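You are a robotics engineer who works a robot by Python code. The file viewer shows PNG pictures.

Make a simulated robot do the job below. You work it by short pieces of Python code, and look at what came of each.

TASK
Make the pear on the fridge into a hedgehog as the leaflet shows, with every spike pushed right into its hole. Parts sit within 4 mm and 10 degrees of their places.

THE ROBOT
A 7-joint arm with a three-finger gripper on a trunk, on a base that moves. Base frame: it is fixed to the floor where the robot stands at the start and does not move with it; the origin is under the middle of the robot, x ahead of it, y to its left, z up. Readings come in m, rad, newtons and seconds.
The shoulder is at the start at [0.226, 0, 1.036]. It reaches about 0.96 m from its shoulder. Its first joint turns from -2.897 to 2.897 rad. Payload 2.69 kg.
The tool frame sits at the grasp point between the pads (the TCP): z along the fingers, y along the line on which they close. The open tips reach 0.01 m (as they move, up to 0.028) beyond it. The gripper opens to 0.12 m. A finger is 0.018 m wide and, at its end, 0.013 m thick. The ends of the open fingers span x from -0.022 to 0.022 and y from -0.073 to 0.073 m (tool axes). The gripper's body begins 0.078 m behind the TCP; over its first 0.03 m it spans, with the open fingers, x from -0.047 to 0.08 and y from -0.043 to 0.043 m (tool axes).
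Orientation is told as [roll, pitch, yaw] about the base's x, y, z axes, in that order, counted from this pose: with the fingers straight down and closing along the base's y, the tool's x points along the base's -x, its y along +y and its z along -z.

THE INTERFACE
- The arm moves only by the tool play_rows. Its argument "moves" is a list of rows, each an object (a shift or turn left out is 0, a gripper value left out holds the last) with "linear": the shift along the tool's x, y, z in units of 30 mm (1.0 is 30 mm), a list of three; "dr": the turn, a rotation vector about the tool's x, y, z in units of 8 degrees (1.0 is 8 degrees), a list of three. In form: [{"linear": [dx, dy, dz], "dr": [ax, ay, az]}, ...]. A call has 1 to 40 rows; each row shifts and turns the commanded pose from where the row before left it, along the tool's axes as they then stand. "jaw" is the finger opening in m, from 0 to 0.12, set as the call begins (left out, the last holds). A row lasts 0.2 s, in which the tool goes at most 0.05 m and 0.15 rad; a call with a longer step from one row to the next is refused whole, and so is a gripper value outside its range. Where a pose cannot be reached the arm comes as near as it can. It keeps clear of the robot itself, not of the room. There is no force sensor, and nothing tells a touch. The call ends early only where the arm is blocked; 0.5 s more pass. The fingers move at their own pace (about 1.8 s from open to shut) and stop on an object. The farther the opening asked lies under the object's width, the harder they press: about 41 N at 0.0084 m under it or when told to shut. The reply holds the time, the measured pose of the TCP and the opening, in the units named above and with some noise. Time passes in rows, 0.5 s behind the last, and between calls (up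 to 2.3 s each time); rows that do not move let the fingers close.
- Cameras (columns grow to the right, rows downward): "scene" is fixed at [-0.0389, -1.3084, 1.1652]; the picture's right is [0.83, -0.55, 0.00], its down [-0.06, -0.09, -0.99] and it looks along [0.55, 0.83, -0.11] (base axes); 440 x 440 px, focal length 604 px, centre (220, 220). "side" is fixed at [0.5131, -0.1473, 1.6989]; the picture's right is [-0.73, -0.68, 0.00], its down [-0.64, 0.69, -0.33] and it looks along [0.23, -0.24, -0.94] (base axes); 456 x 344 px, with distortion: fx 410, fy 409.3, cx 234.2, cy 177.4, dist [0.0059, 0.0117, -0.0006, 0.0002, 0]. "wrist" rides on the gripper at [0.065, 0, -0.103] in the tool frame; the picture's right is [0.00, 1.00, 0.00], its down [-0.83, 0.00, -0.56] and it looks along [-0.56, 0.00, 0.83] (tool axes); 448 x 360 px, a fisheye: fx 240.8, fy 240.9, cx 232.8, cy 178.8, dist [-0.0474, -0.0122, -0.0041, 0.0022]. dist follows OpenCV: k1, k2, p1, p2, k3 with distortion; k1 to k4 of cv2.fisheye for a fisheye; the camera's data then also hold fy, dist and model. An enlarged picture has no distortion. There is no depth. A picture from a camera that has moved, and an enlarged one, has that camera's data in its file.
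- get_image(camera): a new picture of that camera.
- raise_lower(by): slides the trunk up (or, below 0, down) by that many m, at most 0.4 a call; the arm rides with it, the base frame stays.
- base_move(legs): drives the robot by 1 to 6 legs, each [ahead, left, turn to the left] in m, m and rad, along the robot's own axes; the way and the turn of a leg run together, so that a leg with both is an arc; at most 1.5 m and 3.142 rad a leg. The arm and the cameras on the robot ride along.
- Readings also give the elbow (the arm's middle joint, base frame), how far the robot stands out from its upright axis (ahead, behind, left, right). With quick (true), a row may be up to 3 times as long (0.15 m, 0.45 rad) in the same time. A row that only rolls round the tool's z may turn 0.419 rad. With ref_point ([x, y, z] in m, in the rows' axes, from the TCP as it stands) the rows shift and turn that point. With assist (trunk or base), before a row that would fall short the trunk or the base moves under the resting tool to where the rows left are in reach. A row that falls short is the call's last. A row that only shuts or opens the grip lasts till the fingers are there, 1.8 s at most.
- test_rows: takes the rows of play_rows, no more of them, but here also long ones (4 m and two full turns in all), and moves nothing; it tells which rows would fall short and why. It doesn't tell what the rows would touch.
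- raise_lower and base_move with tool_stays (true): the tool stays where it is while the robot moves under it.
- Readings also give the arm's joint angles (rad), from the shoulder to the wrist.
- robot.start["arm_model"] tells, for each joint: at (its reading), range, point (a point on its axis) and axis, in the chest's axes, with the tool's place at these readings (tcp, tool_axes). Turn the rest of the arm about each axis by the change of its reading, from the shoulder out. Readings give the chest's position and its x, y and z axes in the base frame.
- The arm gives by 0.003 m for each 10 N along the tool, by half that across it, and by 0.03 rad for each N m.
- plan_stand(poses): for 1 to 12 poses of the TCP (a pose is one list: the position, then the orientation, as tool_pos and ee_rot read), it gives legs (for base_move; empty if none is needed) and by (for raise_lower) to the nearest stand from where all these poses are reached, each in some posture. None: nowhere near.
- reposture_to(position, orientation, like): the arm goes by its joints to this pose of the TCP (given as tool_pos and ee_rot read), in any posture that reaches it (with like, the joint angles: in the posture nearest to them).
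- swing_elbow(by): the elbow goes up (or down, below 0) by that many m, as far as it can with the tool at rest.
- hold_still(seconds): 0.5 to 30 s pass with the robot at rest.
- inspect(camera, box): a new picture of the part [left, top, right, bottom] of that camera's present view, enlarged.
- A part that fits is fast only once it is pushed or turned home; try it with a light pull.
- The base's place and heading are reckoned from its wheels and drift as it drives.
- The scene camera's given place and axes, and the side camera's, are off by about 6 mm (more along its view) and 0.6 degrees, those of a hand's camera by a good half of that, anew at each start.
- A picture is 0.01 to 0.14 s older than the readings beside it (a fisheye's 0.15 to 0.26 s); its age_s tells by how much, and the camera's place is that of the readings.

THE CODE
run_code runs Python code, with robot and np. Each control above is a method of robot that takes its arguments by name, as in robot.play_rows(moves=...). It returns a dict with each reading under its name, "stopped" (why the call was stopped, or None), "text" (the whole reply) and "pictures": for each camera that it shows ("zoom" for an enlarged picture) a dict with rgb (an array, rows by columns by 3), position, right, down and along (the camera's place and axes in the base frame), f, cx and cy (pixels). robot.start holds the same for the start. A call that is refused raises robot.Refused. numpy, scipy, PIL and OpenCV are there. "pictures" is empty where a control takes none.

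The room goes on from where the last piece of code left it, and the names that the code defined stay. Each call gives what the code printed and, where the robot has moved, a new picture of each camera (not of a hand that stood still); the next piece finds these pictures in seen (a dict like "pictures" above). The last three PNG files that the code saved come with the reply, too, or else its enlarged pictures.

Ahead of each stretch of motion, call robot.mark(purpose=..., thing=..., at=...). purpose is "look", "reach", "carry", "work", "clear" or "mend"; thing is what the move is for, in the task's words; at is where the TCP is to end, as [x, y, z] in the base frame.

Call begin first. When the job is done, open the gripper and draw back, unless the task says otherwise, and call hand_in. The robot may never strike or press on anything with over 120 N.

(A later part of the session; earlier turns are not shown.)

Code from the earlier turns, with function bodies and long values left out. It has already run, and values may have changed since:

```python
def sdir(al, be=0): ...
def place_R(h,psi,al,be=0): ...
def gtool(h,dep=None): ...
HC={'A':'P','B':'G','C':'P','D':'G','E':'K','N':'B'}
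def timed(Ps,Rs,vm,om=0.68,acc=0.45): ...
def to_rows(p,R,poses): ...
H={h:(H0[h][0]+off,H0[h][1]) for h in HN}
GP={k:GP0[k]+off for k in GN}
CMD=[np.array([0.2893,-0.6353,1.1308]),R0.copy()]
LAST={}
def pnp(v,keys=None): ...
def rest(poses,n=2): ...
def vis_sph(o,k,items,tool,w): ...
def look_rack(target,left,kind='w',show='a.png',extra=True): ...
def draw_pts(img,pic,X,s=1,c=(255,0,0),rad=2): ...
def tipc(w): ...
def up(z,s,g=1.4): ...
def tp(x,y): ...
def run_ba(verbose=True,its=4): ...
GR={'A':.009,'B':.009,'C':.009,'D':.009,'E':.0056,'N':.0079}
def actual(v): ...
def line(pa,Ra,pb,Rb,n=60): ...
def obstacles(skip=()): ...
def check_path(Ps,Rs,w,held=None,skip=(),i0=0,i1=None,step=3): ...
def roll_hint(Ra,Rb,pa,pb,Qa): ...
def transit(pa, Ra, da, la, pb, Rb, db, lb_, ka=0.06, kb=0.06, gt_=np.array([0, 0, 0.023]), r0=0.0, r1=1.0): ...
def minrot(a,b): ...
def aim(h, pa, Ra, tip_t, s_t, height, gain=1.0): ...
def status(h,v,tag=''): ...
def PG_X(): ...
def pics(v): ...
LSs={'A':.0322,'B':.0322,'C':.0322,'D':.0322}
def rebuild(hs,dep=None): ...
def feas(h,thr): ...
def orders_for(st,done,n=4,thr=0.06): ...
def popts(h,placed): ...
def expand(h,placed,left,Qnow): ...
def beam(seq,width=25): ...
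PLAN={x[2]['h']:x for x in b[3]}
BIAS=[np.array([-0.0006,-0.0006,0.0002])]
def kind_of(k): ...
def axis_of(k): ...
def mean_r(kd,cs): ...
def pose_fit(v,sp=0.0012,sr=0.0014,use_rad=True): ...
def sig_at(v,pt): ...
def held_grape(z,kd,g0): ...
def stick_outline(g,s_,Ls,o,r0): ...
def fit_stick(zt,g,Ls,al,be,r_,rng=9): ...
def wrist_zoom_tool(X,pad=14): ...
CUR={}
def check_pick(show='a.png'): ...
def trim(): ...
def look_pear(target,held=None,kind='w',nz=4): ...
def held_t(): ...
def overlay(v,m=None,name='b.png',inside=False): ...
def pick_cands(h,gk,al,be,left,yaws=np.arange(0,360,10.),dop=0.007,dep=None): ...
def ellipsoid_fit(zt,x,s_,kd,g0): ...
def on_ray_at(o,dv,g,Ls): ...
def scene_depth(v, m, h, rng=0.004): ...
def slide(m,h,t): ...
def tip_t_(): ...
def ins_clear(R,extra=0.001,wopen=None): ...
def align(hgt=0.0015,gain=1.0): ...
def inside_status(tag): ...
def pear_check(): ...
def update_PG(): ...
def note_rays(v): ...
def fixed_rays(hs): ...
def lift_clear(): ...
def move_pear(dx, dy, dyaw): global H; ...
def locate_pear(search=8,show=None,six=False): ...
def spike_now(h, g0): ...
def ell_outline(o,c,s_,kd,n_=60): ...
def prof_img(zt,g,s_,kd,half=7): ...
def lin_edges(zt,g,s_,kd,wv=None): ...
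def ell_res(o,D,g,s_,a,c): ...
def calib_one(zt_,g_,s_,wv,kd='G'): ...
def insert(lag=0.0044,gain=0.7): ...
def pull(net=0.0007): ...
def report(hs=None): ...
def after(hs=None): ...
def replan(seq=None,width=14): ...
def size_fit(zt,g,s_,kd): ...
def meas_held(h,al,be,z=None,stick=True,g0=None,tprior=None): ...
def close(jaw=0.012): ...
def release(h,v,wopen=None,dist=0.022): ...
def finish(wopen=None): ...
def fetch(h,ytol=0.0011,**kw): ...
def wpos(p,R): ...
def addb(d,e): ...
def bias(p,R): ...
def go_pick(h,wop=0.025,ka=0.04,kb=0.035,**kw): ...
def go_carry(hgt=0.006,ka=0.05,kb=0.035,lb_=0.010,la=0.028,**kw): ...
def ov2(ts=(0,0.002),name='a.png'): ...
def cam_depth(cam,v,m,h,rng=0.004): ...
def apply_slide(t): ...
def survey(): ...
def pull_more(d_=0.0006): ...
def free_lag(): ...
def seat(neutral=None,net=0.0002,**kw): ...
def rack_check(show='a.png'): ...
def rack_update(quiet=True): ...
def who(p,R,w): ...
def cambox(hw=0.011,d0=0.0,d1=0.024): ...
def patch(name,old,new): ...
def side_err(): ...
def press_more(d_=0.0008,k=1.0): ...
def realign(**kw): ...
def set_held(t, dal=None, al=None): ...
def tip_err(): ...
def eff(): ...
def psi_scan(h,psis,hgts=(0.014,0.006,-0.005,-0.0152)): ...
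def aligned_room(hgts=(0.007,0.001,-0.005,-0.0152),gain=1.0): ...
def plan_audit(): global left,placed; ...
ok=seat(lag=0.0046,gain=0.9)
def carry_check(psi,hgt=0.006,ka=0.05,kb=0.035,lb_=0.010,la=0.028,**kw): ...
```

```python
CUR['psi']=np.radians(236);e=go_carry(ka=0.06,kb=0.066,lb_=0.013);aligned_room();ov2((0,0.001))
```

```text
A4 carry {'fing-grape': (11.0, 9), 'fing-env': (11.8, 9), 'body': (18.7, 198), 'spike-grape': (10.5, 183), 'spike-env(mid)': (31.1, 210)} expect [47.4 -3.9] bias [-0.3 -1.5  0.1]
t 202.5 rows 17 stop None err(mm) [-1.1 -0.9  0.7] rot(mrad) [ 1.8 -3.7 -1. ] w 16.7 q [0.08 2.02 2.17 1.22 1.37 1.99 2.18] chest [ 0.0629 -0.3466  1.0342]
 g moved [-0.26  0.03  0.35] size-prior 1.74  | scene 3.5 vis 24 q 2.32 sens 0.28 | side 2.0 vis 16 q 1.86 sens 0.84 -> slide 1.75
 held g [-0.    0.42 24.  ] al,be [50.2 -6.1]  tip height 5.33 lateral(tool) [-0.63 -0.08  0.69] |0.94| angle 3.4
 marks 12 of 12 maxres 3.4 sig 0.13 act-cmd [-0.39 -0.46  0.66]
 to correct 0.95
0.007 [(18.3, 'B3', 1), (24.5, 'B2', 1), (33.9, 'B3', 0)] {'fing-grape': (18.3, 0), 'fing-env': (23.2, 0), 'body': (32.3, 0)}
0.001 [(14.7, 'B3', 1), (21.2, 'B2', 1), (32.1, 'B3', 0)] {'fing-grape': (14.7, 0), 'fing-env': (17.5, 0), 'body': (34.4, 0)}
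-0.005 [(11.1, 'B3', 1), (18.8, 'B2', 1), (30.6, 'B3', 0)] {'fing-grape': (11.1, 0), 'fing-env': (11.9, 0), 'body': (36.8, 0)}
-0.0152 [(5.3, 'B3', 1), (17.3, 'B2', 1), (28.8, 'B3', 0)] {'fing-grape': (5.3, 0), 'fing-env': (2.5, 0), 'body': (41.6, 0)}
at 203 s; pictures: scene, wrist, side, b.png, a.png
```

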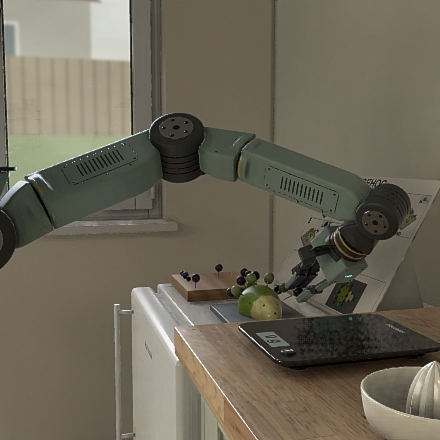

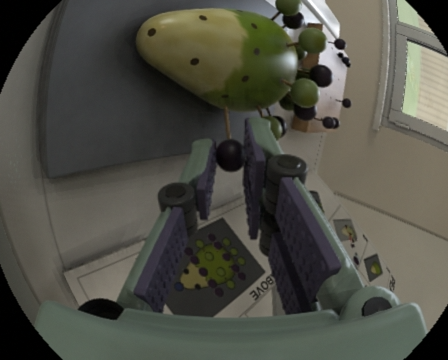

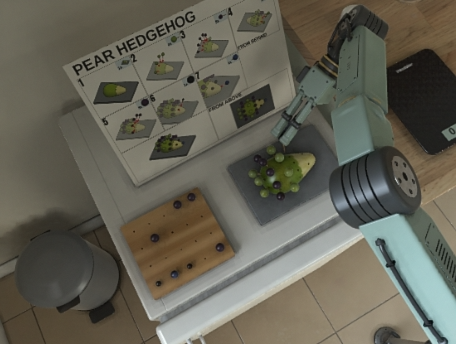

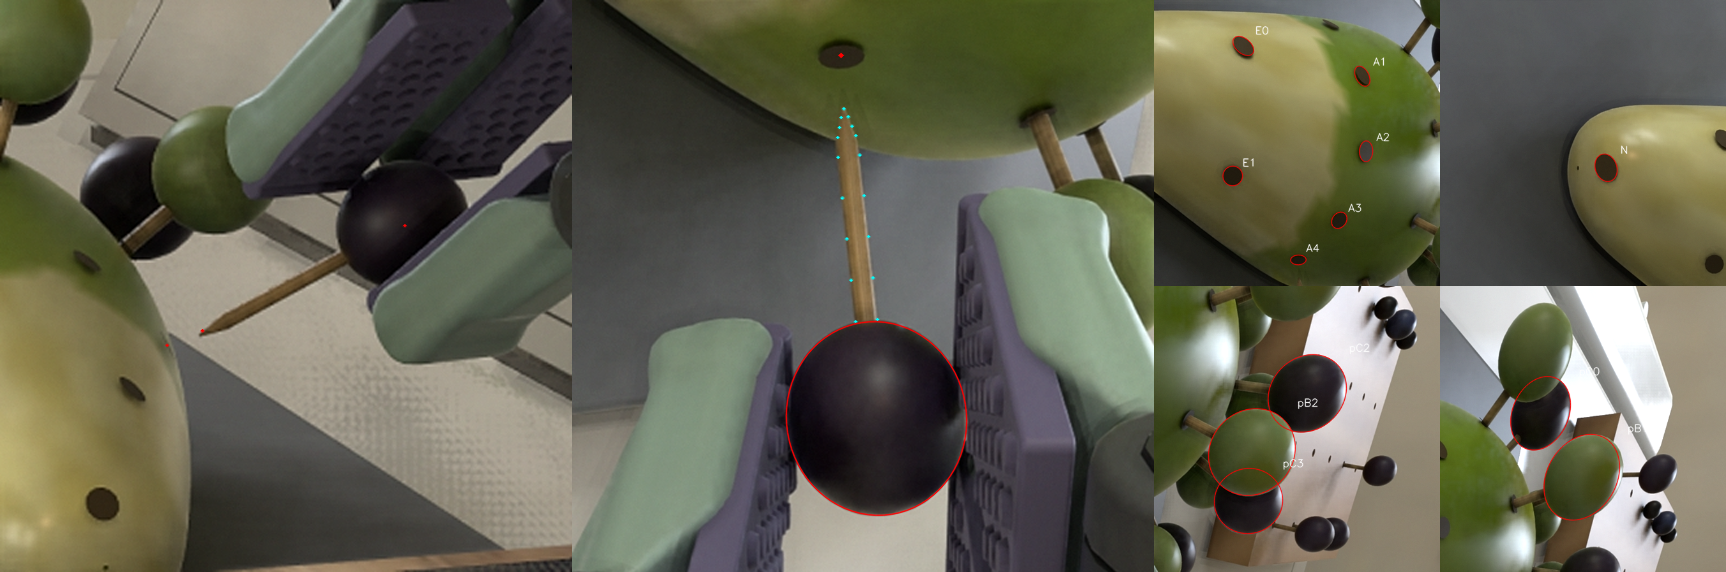

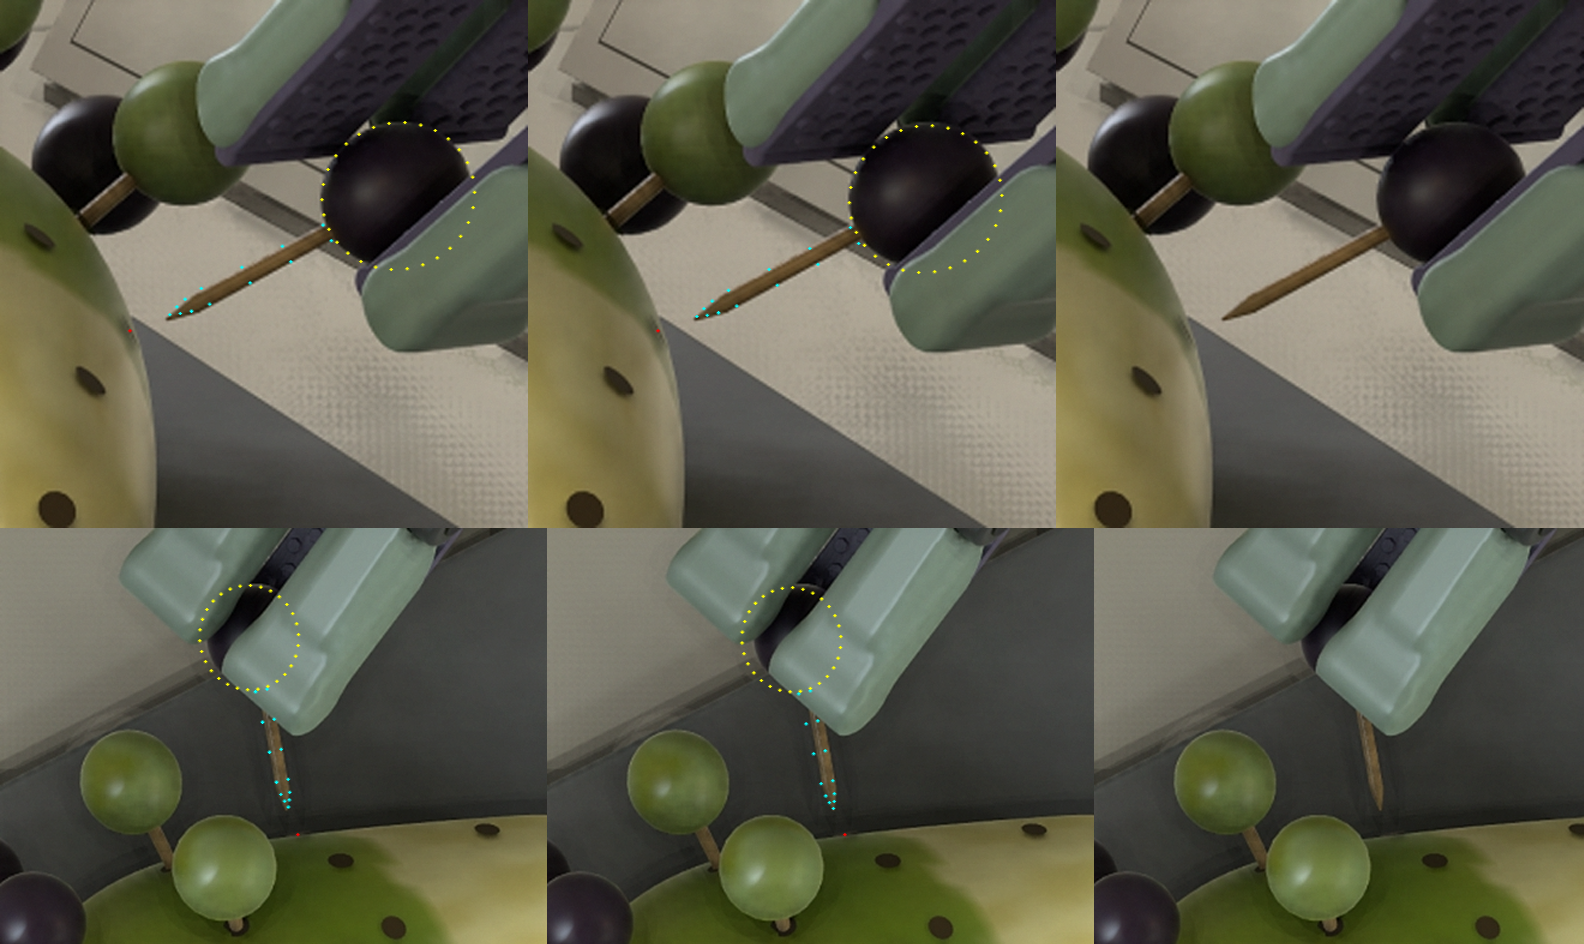

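```python
set_held(-0.0014,al=47.5);aligned_room((-0.0152,));ok=seat(lag=0.0038,gain=0.9);print(ok)
```

```text
held g [ 0.65  0.43 22.77] al,be [47.5 -6. ]  tip height 5.65 lateral(tool) [-0.75 -0.06  0.81] |1.11| angle 2.2
-0.0152 [(3.7, 'B3', 1), (17.1, 'B2', 1), (28.3, 'B3', 0)] {'fing-grape': (3.7, 0), 'fing-env': (2.5, 0), 'body': (34.1, 0)}
 clearance when in {'fing-grape': (3.6, 17), 'fing-env': (2.5, 17), 'body': (28.2, 0)} free lag 0.30
t 205.0 rows 12 stop None err(mm) [ 1.8 -3.8  2.4] rot(mrad) [-3.8 -9.  -5.3] w 16.7 q [0.04 2.03 2.16 1.32 1.36 1.98 2.14] chest [ 0.063  -0.3468  1.0342]
 pressed: grape height 17.83 (ray 17.90) lateral 0.59 | hand 17.67 cmd 13.50 lag 4.17 | slip [-0.4  0.   0.2] marks 11 maxres 4.1 sig 0.12
 pear shift [-0.01 -0.05 -0.08] +- [0.07 0.05 1.01] n 27 side 17 maxres 1.0
 neutral 0.40
t 205.9 rows 4 stop None err(mm) [-0.6 -1.7  0.4] rot(mrad) [-2.3 -1.   1.6] w 16.7 q [0.05 2.02 2.16 1.31 1.36 1.99 2.15] chest [ 0.0628 -0.3466  1.0342]
 pulled: grape height 17.87 (ray 18.02) lateral 0.80 | hand 17.66 cmd 17.47 lag 0.19 | slip [-0.4  0.   0.2] marks 11 maxres 3.6 sig 0.12
 spike moved by 0.12
True
at 206 s; pictures: scene, wrist, side, c.png
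```

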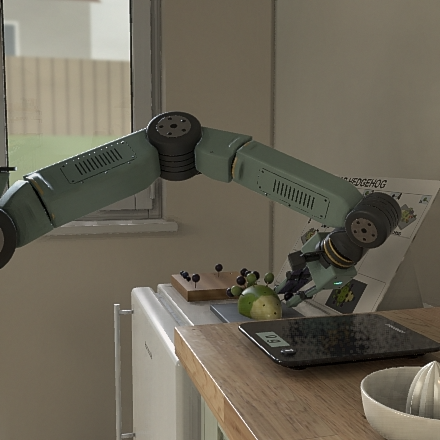

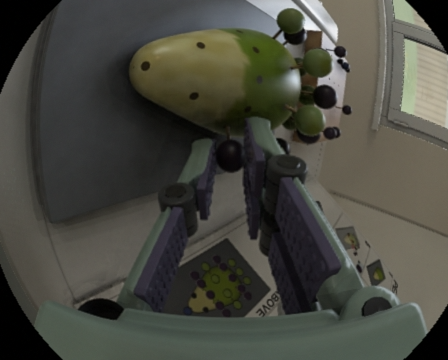

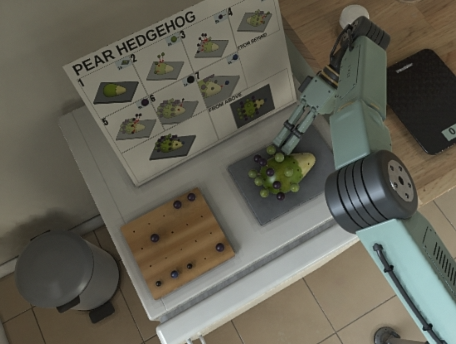

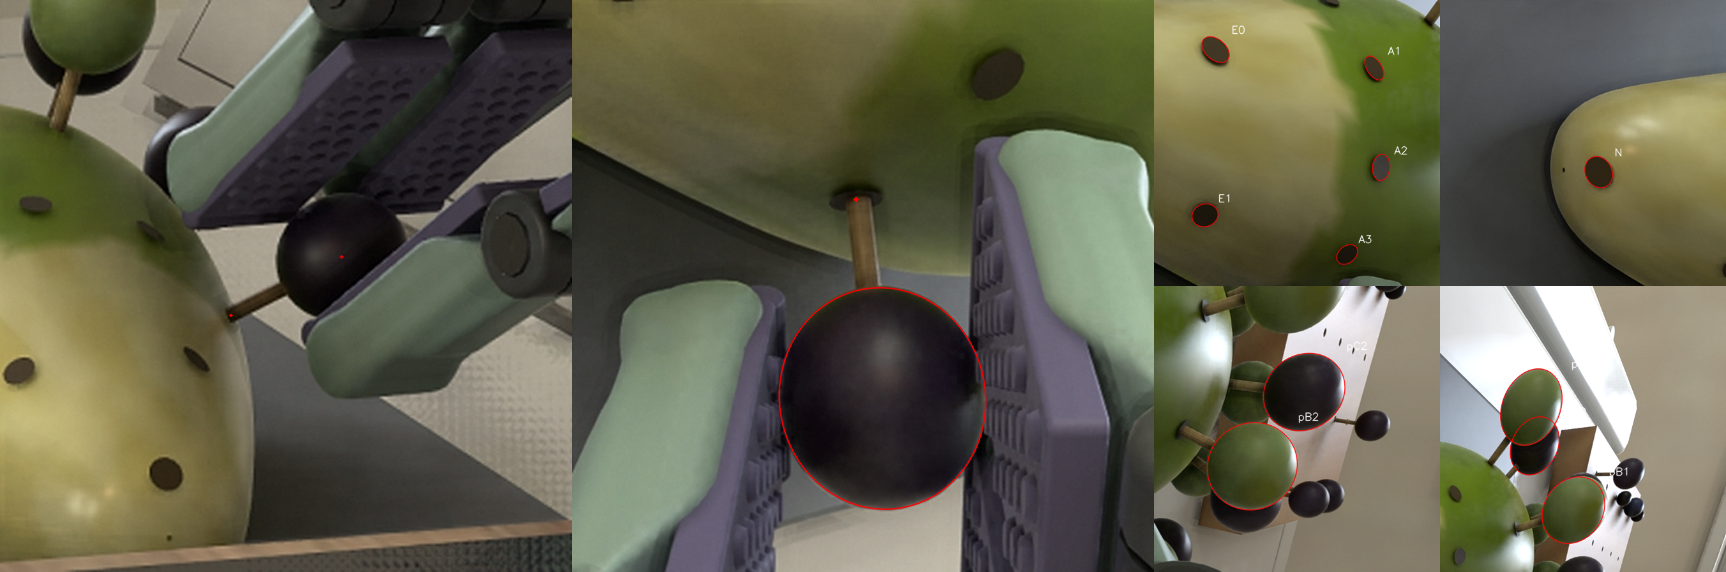

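```python
def pick_kw(h,wop=0.025):
    c,pk,pl=PLAN[h];gk=pk['g'];kd=HC[h[0]];gt=gtool(h,0.0045 if kd in 'PG' else CUR.get('dep',0.003));R=pk['R'];p=GP[gk]-R@gt;b1=bias(p,R);best=None
    for ka,kb in ((0.04,0.035),(0.055,0.04),(0.07,0.05),(0.09,0.06),(0.12,0.07)):
        Ps,Rs,vm=transit(CMD[0],CMD[1],LAST['out'],0.002,p-b1,R,np.array([0,0,1.]),0.022,ka=ka,kb=kb);Ps=Ps+np.linspace(0,1,len(Ps))[:,None]*b1
        ck=check_path(Ps,Rs,wop,skip=(gk,),i0=60,i1=215);sc_=min(ck['fing-grape'][0],ck['fing-env'][0],ck['body'][0]-8,9)
        if best is None or sc_>best[0]+0.5: best=(sc_,dict(ka=ka,kb=kb))
        if sc_>=9: break
    print(' reach arc',best);return best[1]
def carry_kw(la=0.028):
    h=CUR['h'];n=H[h][1];g=CUR['g'];Ls=LSs[h[0]];s_=sdir(CUR['al'],CUR['be']);CUR['s']=s_;R=place_R(h,CUR['psi'],CUR['al'],CUR['be']);p=H[h][0]+n*(Ls+0.006)-R@g;best=None
    for ka,kb,lb_ in ((0.05,0.035,0.01),(0.055,0.05,0.012),(0.06,0.066,0.013),(0.08,0.08,0.015),(0.1,0.1,0.02)):
        Ps,Rs,vm=transit(CMD[0]+BIAS[0],CMD[1],np.array([0,0,1.]),la,p,R,n,lb_,ka=ka,kb=kb)
        ck=check_path(Ps,Rs,2*GR[h[0]]-0.001,held=held_t(),i0=40,i1=215);sc_=min(ck['fing-grape'][0],ck['fing-env'][0],ck['body'][0]-8,ck['spike-grape'][0],ck['spike-env(mid)'][0],10)
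        if best is None or sc_>best[0]+0.5: best=(sc_,dict(ka=ka,kb=kb,lb_=lb_,la=la))
        if sc_>=10: break
    print(' carry arc',best);return best[1]
def fetch(h,ytol=0.0011,ztol=0.0017):
    e=go_pick(h,**pick_kw(h));after()
    if abs(e[1])>ytol or abs(e[0])>0.0016 or abs(e[2])>ztol:
        CUR['e']=CUR['e']*[0.8,0.7,0.8];e=trim()
    assert abs(e[1])<0.0013 and abs(e[0])<0.0018 and abs(e[2])<0.0018,e
    close();return go_carry(**carry_kw())
finish(); rack_update(); e=fetch('A0')
```

```text
release open 20.1 f 0.00 {'fing-grape': (2.9, 0), 'fing-env': (4.0, 0), 'body': (34.6, 13)} own 0.6
t 207.7 rows 5 stop None err(mm) [-1.  -1.5  0.8] rot(mrad) [-1.2 -0.1 -2.4] w 19.5 q [0.09 2.03 2.17 1.25 1.34 2.01 2.17] chest [ 0.0626 -0.3462  1.0375]
 rack: {'g04': [0.2, 0.4], 'g31': [-0.5, 0.0], 'g30': [-0.3, -0.2]} unseen []
 reach arc (8.7, {'ka': 0.055, 'kb': 0.04})
A0 g31 reach {'fing-grape': (8.7, 93), 'fing-env': (9.6, 257), 'body': (33.7, 0)} bias [-0.5 -1.7  0.3]
t 210.7 rows 15 stop None err(mm) [ 1.8 -2.3  2.5] rot(mrad) [-2.5  0.3 -0.9] w 25.0 q [-0.71  1.95  1.77  1.44  1.56  1.68  1.43] chest [ 0.0625 -0.3463  1.0372]
 grape in tool [ 0.18  2.43 24.6 ] +-0.13 n 6 maxres 1.6 act-cmd [ 1.17 -3.17  1.45]
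 pear shift [-0.03 -0.02  0.35] +- [0.07 0.05 1.04] n 29 side 17 maxres 1.2
  A4 height 17.80 sag 0.05 side 0.36 rays 3
t 211.4 rows 3 stop None err(mm) [ 1.5 -3.1  0.9] rot(mrad) [-2.5  0.3 -0.9] w 25.0 q [-0.71  1.95  1.77  1.45  1.57  1.67  1.43] chest [ 0.0626 -0.3462  1.0372]
 grape in tool [-0.21  1.52 22.9 ] +-0.12 n 6 maxres 1.8 act-cmd [ 1.47 -3.41  0.87]
t 212.2 rows 1 stop None err(mm) [ 1.5 -3.1  0.9] rot(mrad) [-2.5  0.3 -0.9] w 16.9 q [-0.71  1.95  1.77  1.45  1.57  1.67  1.43] chest [ 0.0626 -0.3462  1.0372]
 closed: g by plane [-0.14  0.31 22.64] size-plane 0.74
 carry arc (10, {'ka': 0.08, 'kb': 0.08, 'lb_': 0.015, 'la': 0.028})
A0 carry {'fing-grape': (9.9, 9), 'fing-env': (17.7, 9), 'body': (37.4, 257), 'spike-grape': (14.2, 180), 'spike-env(mid)': (35.8, 210)} expect [24.2 -3.8] bias [ 0.1 -1.1  0.2]
t 215.6 rows 16 stop None err(mm) [0.7 2.5 2.1] rot(mrad) [ 6.2  0.3 -3. ] w 16.9 q [-0.5   2.05  1.7   2.5   2.04  1.89 -0.76] chest [ 0.0625 -0.3462  1.0371]
 g moved [-0.17  0.15  0.15] size-prior 0.85  | scene -0.4 vis 22 q 1.21 sens 0.18 | side 1.1 vis 17 q 1.48 sens 0.68 -> slide 0.78
 held g [-0.69  0.46 23.48] al,be [24.8 -6.2]  tip height 5.18 lateral(tool) [-3.19 -3.05  1.21] |4.57| angle 2.4
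 marks 11 of 11 maxres 1.8 sig 0.18 act-cmd [1.16 2.06 1.27]
 to correct 3.17
at 216 s; pictures: scene, wrist, side, a.png, b.png
```

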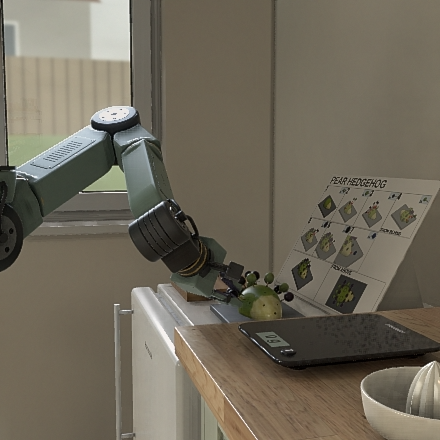

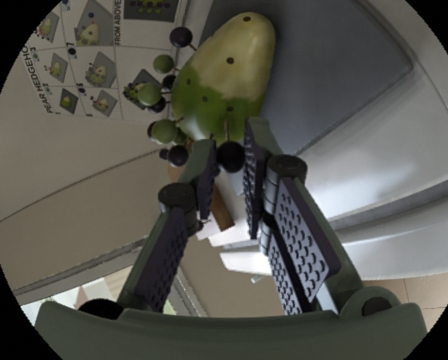

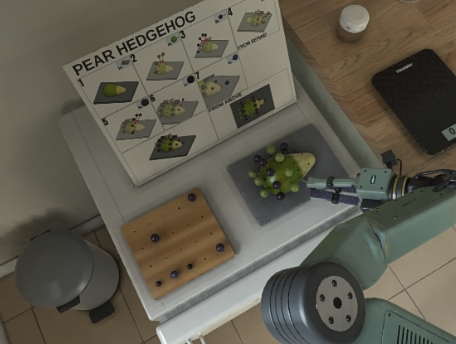

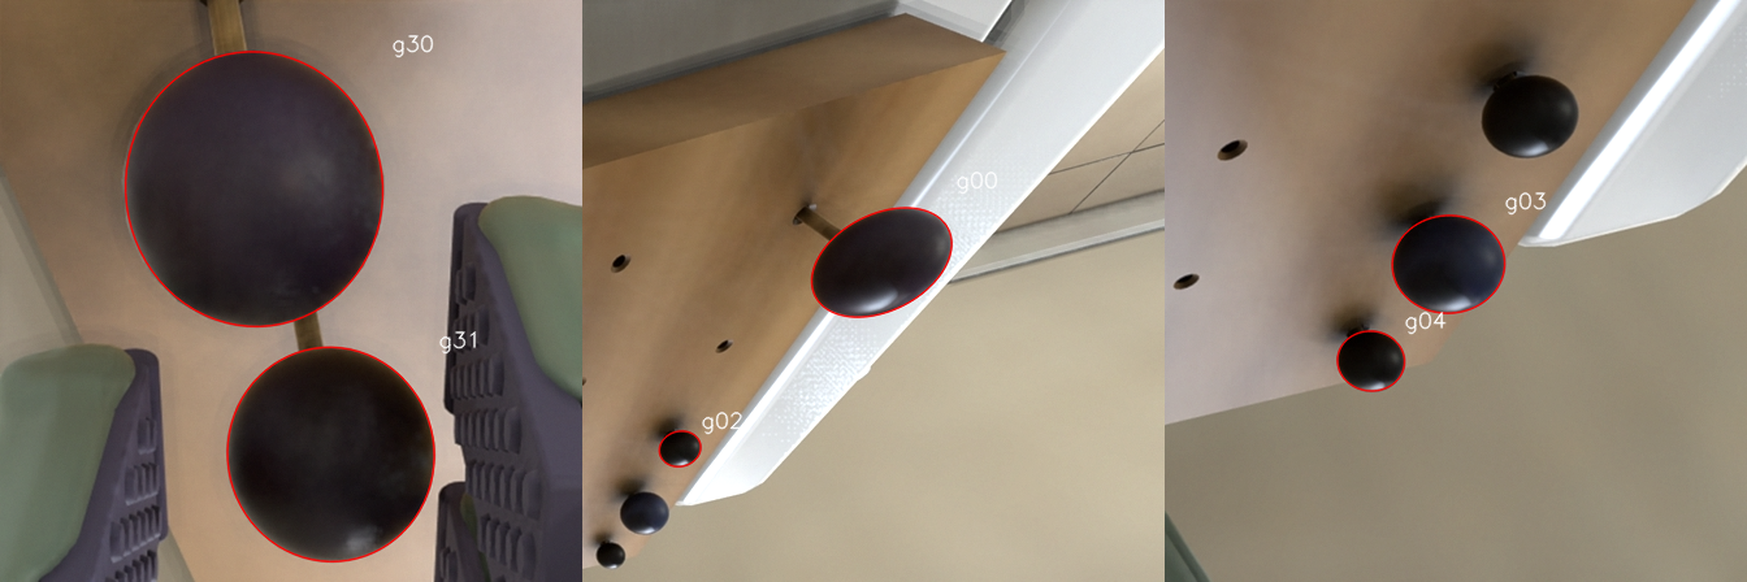

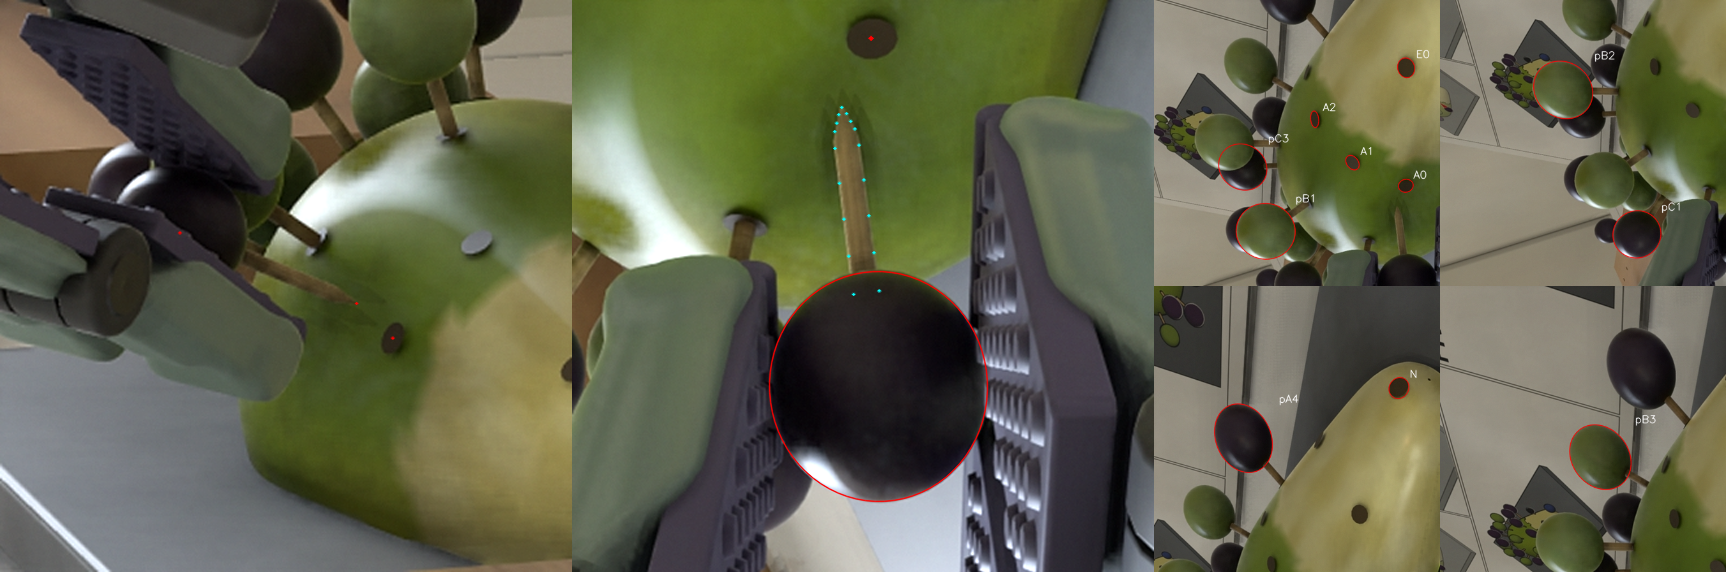

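```python
note_rays(CUR['v']);BIAS[0]=bias(CMD[0],CMD[1]);print(BIAS[0]);realign(hgt=0.002)
```

```text
[0.0007 0.0006 0.0008]
 clearance when in {'fing-grape': (9.9, 15), 'fing-env': (7.3, 17), 'body': (30.9, 17)}
t 216.9 rows 6 stop None err(mm) [ 0.  -0.7 -0.1] rot(mrad) [ 1.1 -1.4  0. ] w 16.9 q [-0.49  2.04  1.68  2.47  2.    1.88 -0.73] chest [ 0.0626 -0.3463  1.0371]
 g moved [ 0.01 -0.04  0.11] size-prior 0.38  | scene -0.5 vis 21 q 1.24 sens 0.20 | side -0.3 vis 17 q 1.37 sens 0.68 -> slide -0.21
 held g [-0.58  0.42 23.4 ] al,be [24.8 -6.2]  tip height 2.43 lateral(tool) [ 1.44  0.49 -0.61] |1.63| angle 0.2
 marks 9 of 10 maxres 1.2 sig 0.20 act-cmd [ 0.4  -0.05  0.86]
 to correct 0.68
at 217 s; pictures: scene, wrist, side, b.png
```

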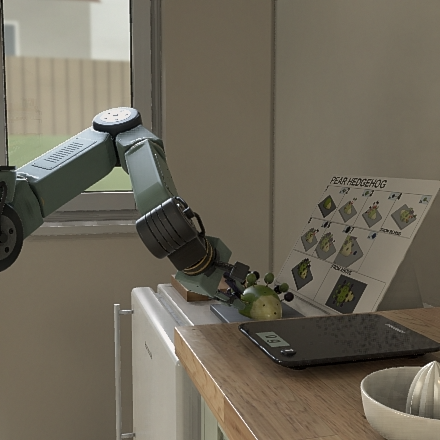

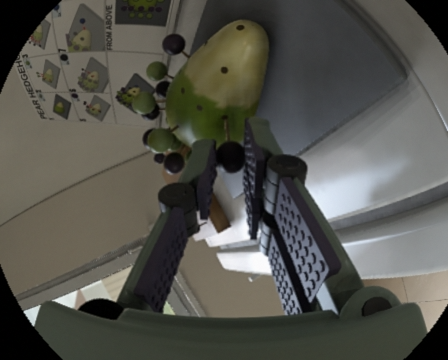

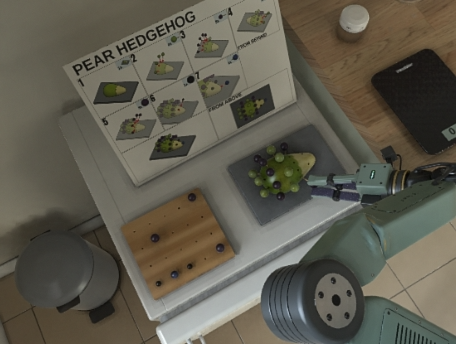

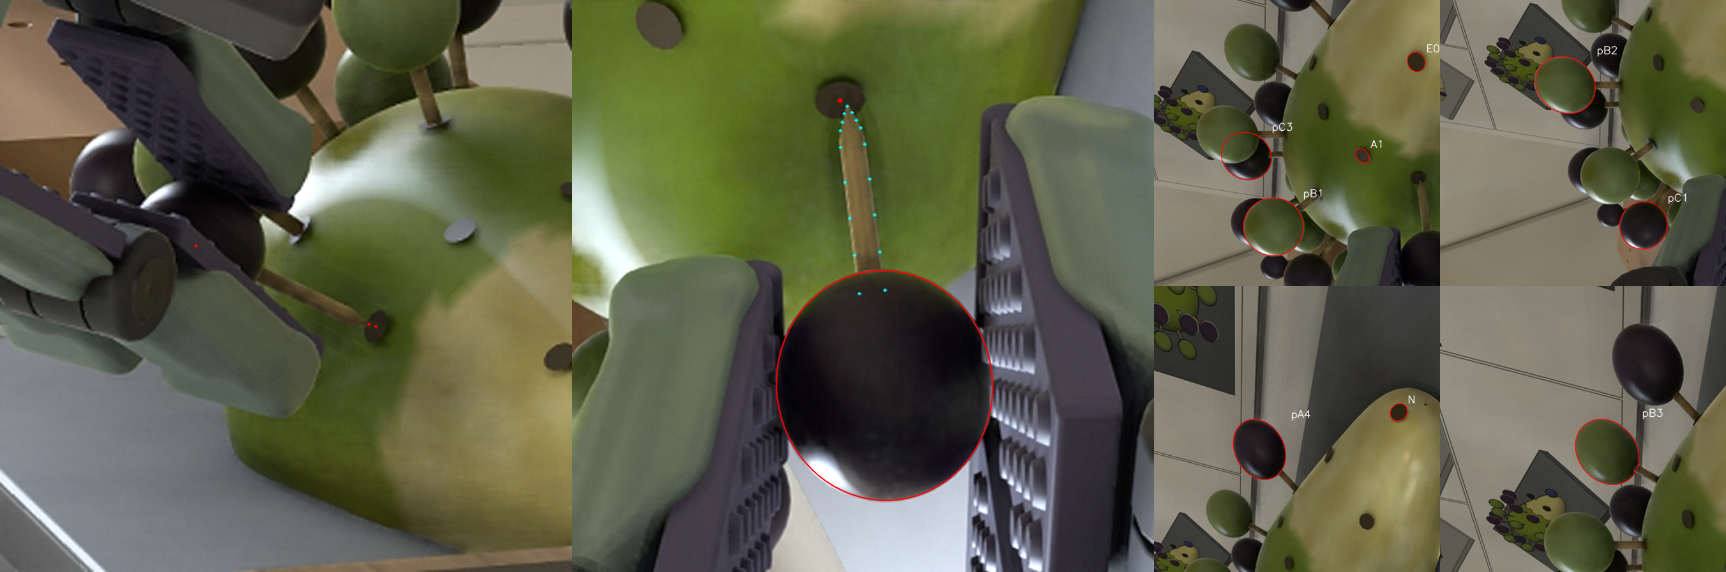

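```python
CUR['errs']+= [CUR['errs'][-1]]*2;ok=seat(lag=0.004,gain=0.9);print(ok)
```

```text
clearance when in {'fing-grape': (9.6, 15), 'fing-env': (7.1, 17), 'body': (31.6, 17)} free lag 0.03
t 219.0 rows 10 stop None err(mm) [-2.9 -1.4  2.8] rot(mrad) [ 6.  -3.1 -3.3] w 16.9 q [-0.5   2.03  1.72  2.43  2.05  1.85 -0.7 ] chest [ 0.0621 -0.3461  1.0364]
 pressed: grape height 16.86 (ray 16.58) lateral 0.38 | hand 17.00 cmd 13.79 lag 3.20 | slip [-0.4  0.   0.3] marks 8 maxres 1.1 sig 0.18
 pear shift [-0.   -0.04  0.  ] +- [0.07 0.05 1.06] n 24 side 17 maxres 1.0
 neutral -0.09
t 219.9 rows 4 stop None err(mm) [ 0.1 -1.4  1. ] rot(mrad) [ 3.4 -7.4 -5.5] w 16.9 q [-0.5   2.03  1.72  2.44  2.05  1.85 -0.7 ] chest [ 0.0626 -0.3462  1.0363]
 pulled: grape height 16.86 (ray 16.67) lateral 0.31 | hand 17.01 cmd 17.29 lag -0.28 | slip [-0.4  0.   0.3] marks 8 maxres 0.9 sig 0.17
 spike moved by 0.09
True
at 220 s; pictures: scene, wrist, side, c.png
```

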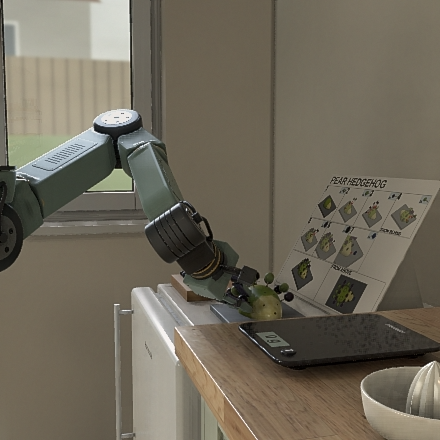

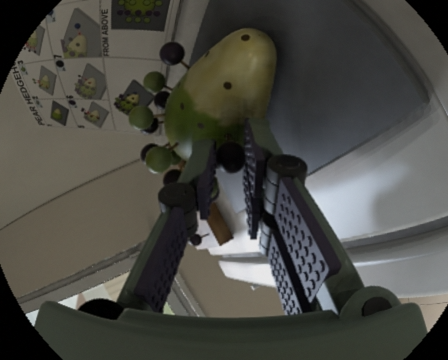

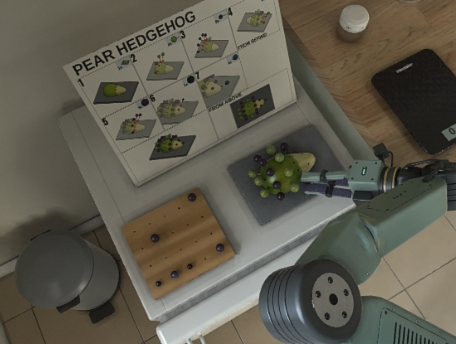

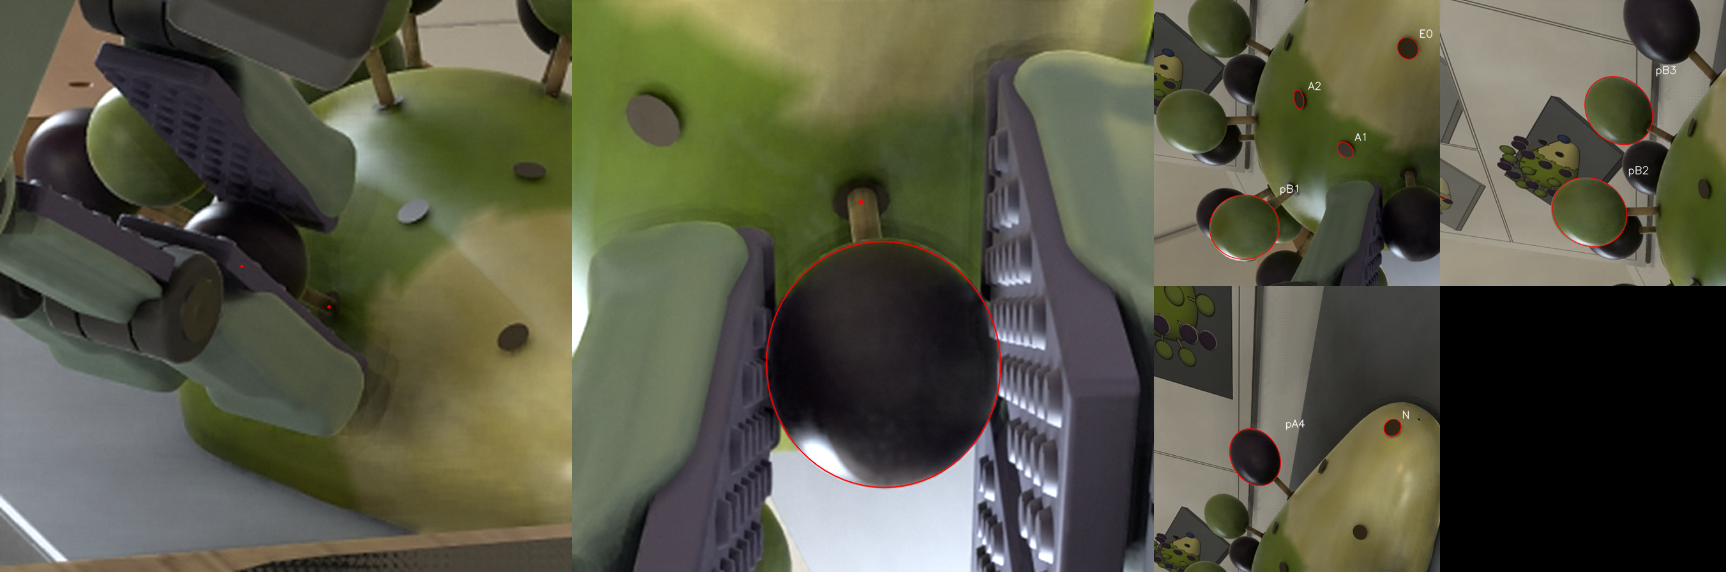

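```python
finish(); rack_update(); e=fetch('A1',ytol=0.001)
```

```text
release open 25.0 f 0.00 {'fing-grape': (10.6, 0), 'fing-env': (8.2, 0), 'body': (30.7, 0)} own 3.0
t 221.5 rows 5 stop None err(mm) [-0.6  0.3  0.8] rot(mrad) [ 6.7  0.4 -3. ] w 24.8 q [-0.48  2.04  1.67  2.46  1.98  1.88 -0.72] chest [ 0.0631 -0.3454  1.036 ]
 rack: {'g00': [-0.8, 0.4], 'g02': [-0.5, 0.2], 'g03': [-0.4, 0.2], 'g23': [-0.4, -0.3], 'g30': [-0.9, -0.2]} unseen []
 reach arc (9, {'ka': 0.04, 'kb': 0.035})
A1 g00 reach {'fing-grape': (11.6, 0), 'fing-env': (11.8, 257), 'body': (41.2, 0)} bias [ 0.2 -1.7 -0.4]
t 226.1 rows 23 stop None err(mm) [ 1.   0.5 -0. ] rot(mrad) [ 0.6  0.8 -6.9] w 24.8 q [-1.11  1.76  1.48  1.58  1.13  1.75 -1.25] chest [ 0.0628 -0.3472  1.0381]
 grape in tool [-0.98  0.4  24.26] +-0.07 n 4 maxres 2.7 act-cmd [ 1.27 -0.88  0.55]
 pear shift [-0.01 -0.05  0.03] +- [0.07 0.05 1.03] n 29 side 18 maxres 2.2
  A0 height 17.95 sag 0.02 side -0.02 rays 3
t 226.9 rows 1 stop None err(mm) [ 1.   0.6 -0. ] rot(mrad) [ 1.9 -0.7 -6.9] w 17.9 q [-1.11  1.76  1.47  1.58  1.13  1.75 -1.25] chest [ 0.0628 -0.3472  1.038 ]
 closed: g by plane [-2.44  0.06 24.65] size-plane 1.02
 carry arc (10, {'ka': 0.05, 'kb': 0.035, 'lb_': 0.01, 'la': 0.028})
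A1 carry {'fing-grape': (14.3, 257), 'fing-env': (20.5, 9), 'body': (79.0, 198), 'spike-grape': (12.6, 183), 'spike-env(mid)': (23.0, 210)} expect [16.7 -0.5] bias [-0.  -0.6  0.2]
t 229.6 rows 13 stop None err(mm) [-2.6  0.8 -1.9] rot(mrad) [ 4.3 -0.6 -3.1] w 17.9 q [-0.88  1.91  1.32  2.15  1.44  1.48 -1.59] chest [ 0.0625 -0.3463  1.0359]
 g moved [-0.04  0.08  0.2 ] size-prior 0.77  | scene -0.2 vis 18 q 2.35 sens 0.45 | side 1.6 vis 16 q 1.29 sens 0.31 -> slide 0.22
 held g [-2.58  0.15 25.04] al,be [18. -3.]  tip height 4.83 lateral(tool) [ 0.03 -2.73 -0.03] |2.73| angle 3.0
 marks 15 of 16 maxres 3.4 sig 0.17 act-cmd [-0.25  0.58 -0.93]
 to correct 2.17
at 230 s; pictures: scene, wrist, side, a.png, b.png
```

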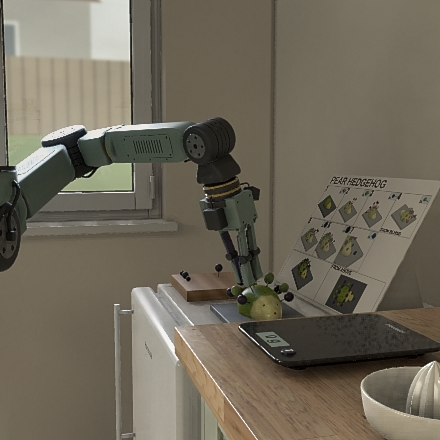

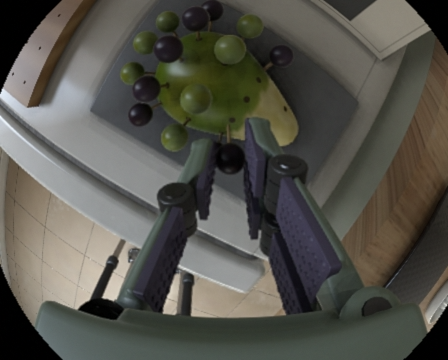

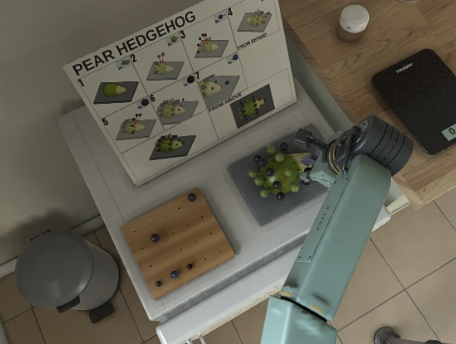

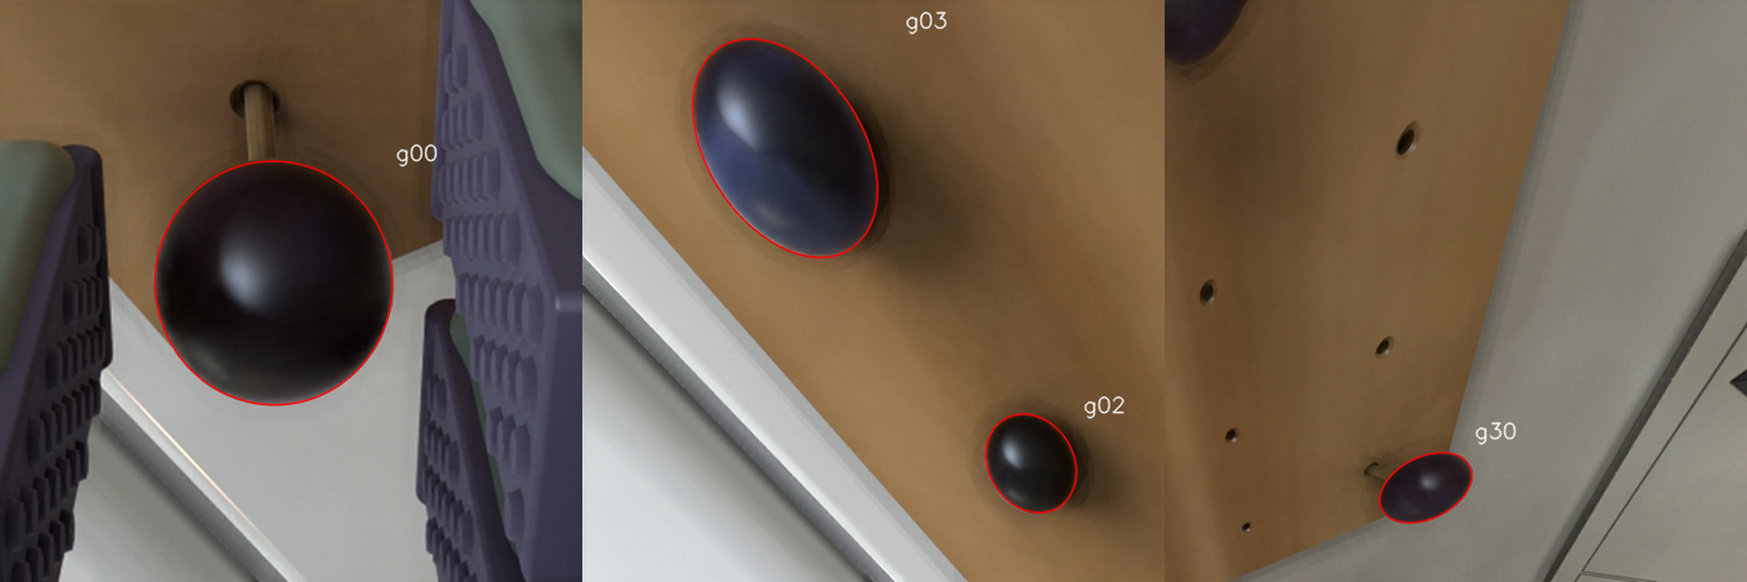

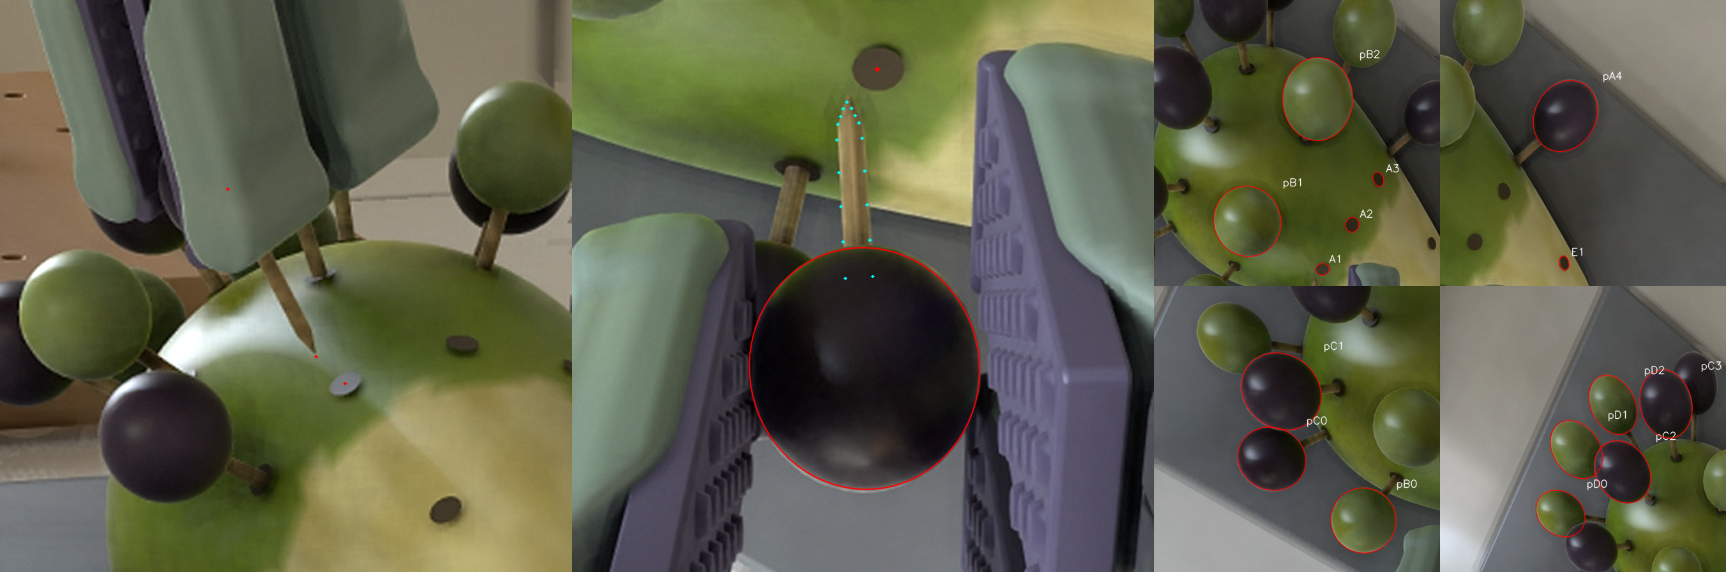

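```python
note_rays(CUR['v']);realign(hgt=0.002)
```

```text
clearance when in {'fing-grape': (5.2, 17), 'fing-env': (8.7, 17), 'body': (79.0, 4)}
t 231.0 rows 6 stop None err(mm) [ 0.2  0.5 -2.1] rot(mrad) [-0.6 -3.  -2. ] w 17.9 q [-0.9   1.88  1.31  2.14  1.44  1.46 -1.54] chest [ 0.0625 -0.3463  1.0359]
 g moved [-0.19 -0.04  0.31] size-prior 1.44  | scene -1.6 vis 20 q 2.11 sens 0.46 | side -0.2 vis 17 q 1.20 sens 0.28 -> slide -0.88
 held g [-2.35  0.11 24.57] al,be [18.5 -2.8]  tip height 2.04 lateral(tool) [ 0.32  0.98 -0.05] |1.03| angle 0.7
 marks 12 of 15 maxres 3.4 sig 0.19 act-cmd [ 0.08 -0.71 -1.19]
 to correct 0.66
at 231 s; pictures: scene, wrist, side, b.png
```

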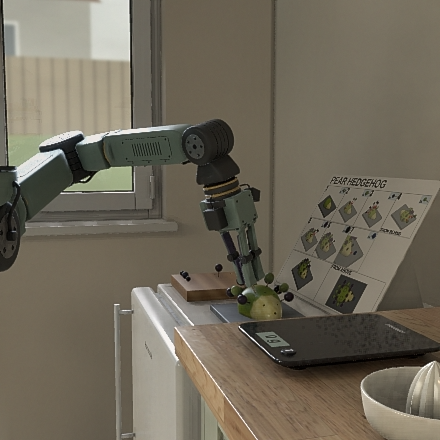

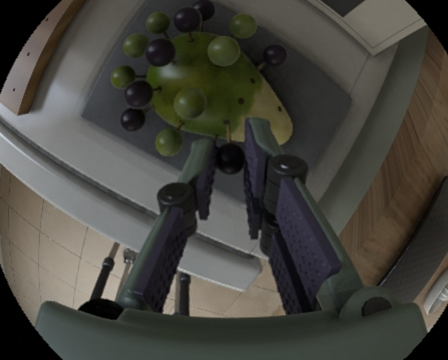

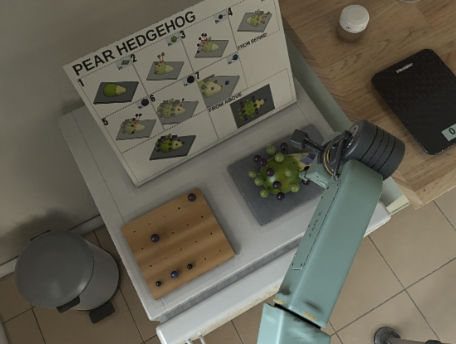

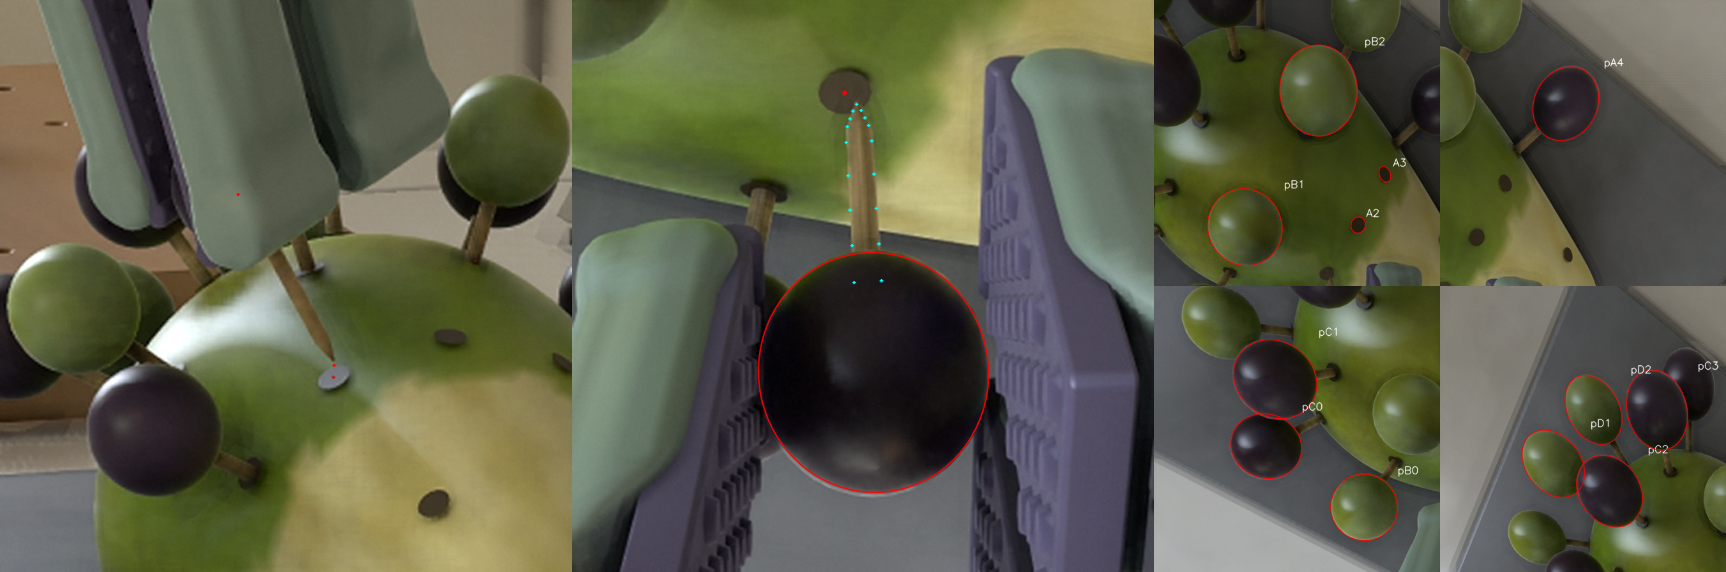

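```python
ok=seat(lag=0.005,gain=0.9);print(ok)
```

```text
clearance when in {'fing-grape': (5.5, 17), 'fing-env': (8.7, 17), 'body': (79.0, 2)} free lag -1.01
t 233.1 rows 10 stop None err(mm) [-2.5 -1.2  3.1] rot(mrad) [ 7.9 -1.2 -3.6] w 17.9 q [-0.88  1.86  1.36  2.12  1.46  1.45 -1.53] chest [ 0.0621 -0.3462  1.036 ]
 pressed: grape height 17.12 (ray 16.48) lateral 0.82 | hand 17.10 cmd 13.27 lag 3.83 | slip [-0.1  0.   0. ] marks 12 maxres 3.3 sig 0.17
 pear shift [ 0.01 -0.05 -0.31] +- [0.08 0.06 1.09] n 21 side 14 maxres 1.1
 neutral -0.57
t 234.0 rows 4 stop None err(mm) [-0.1 -0.7 -0.7] rot(mrad) [ 2.4 -6.8 -2.4] w 17.9 q [-0.89  1.86  1.35  2.12  1.46  1.44 -1.53] chest [ 0.0628 -0.3465  1.0358]
 pulled: grape height 17.04 (ray 16.51) lateral 0.64 | hand 17.03 cmd 17.87 lag -0.84 | slip [-0.1  0.   0. ] marks 12 maxres 3.5 sig 0.16
 spike moved by 0.03
True
at 234 s; pictures: scene, wrist, side, c.png
```

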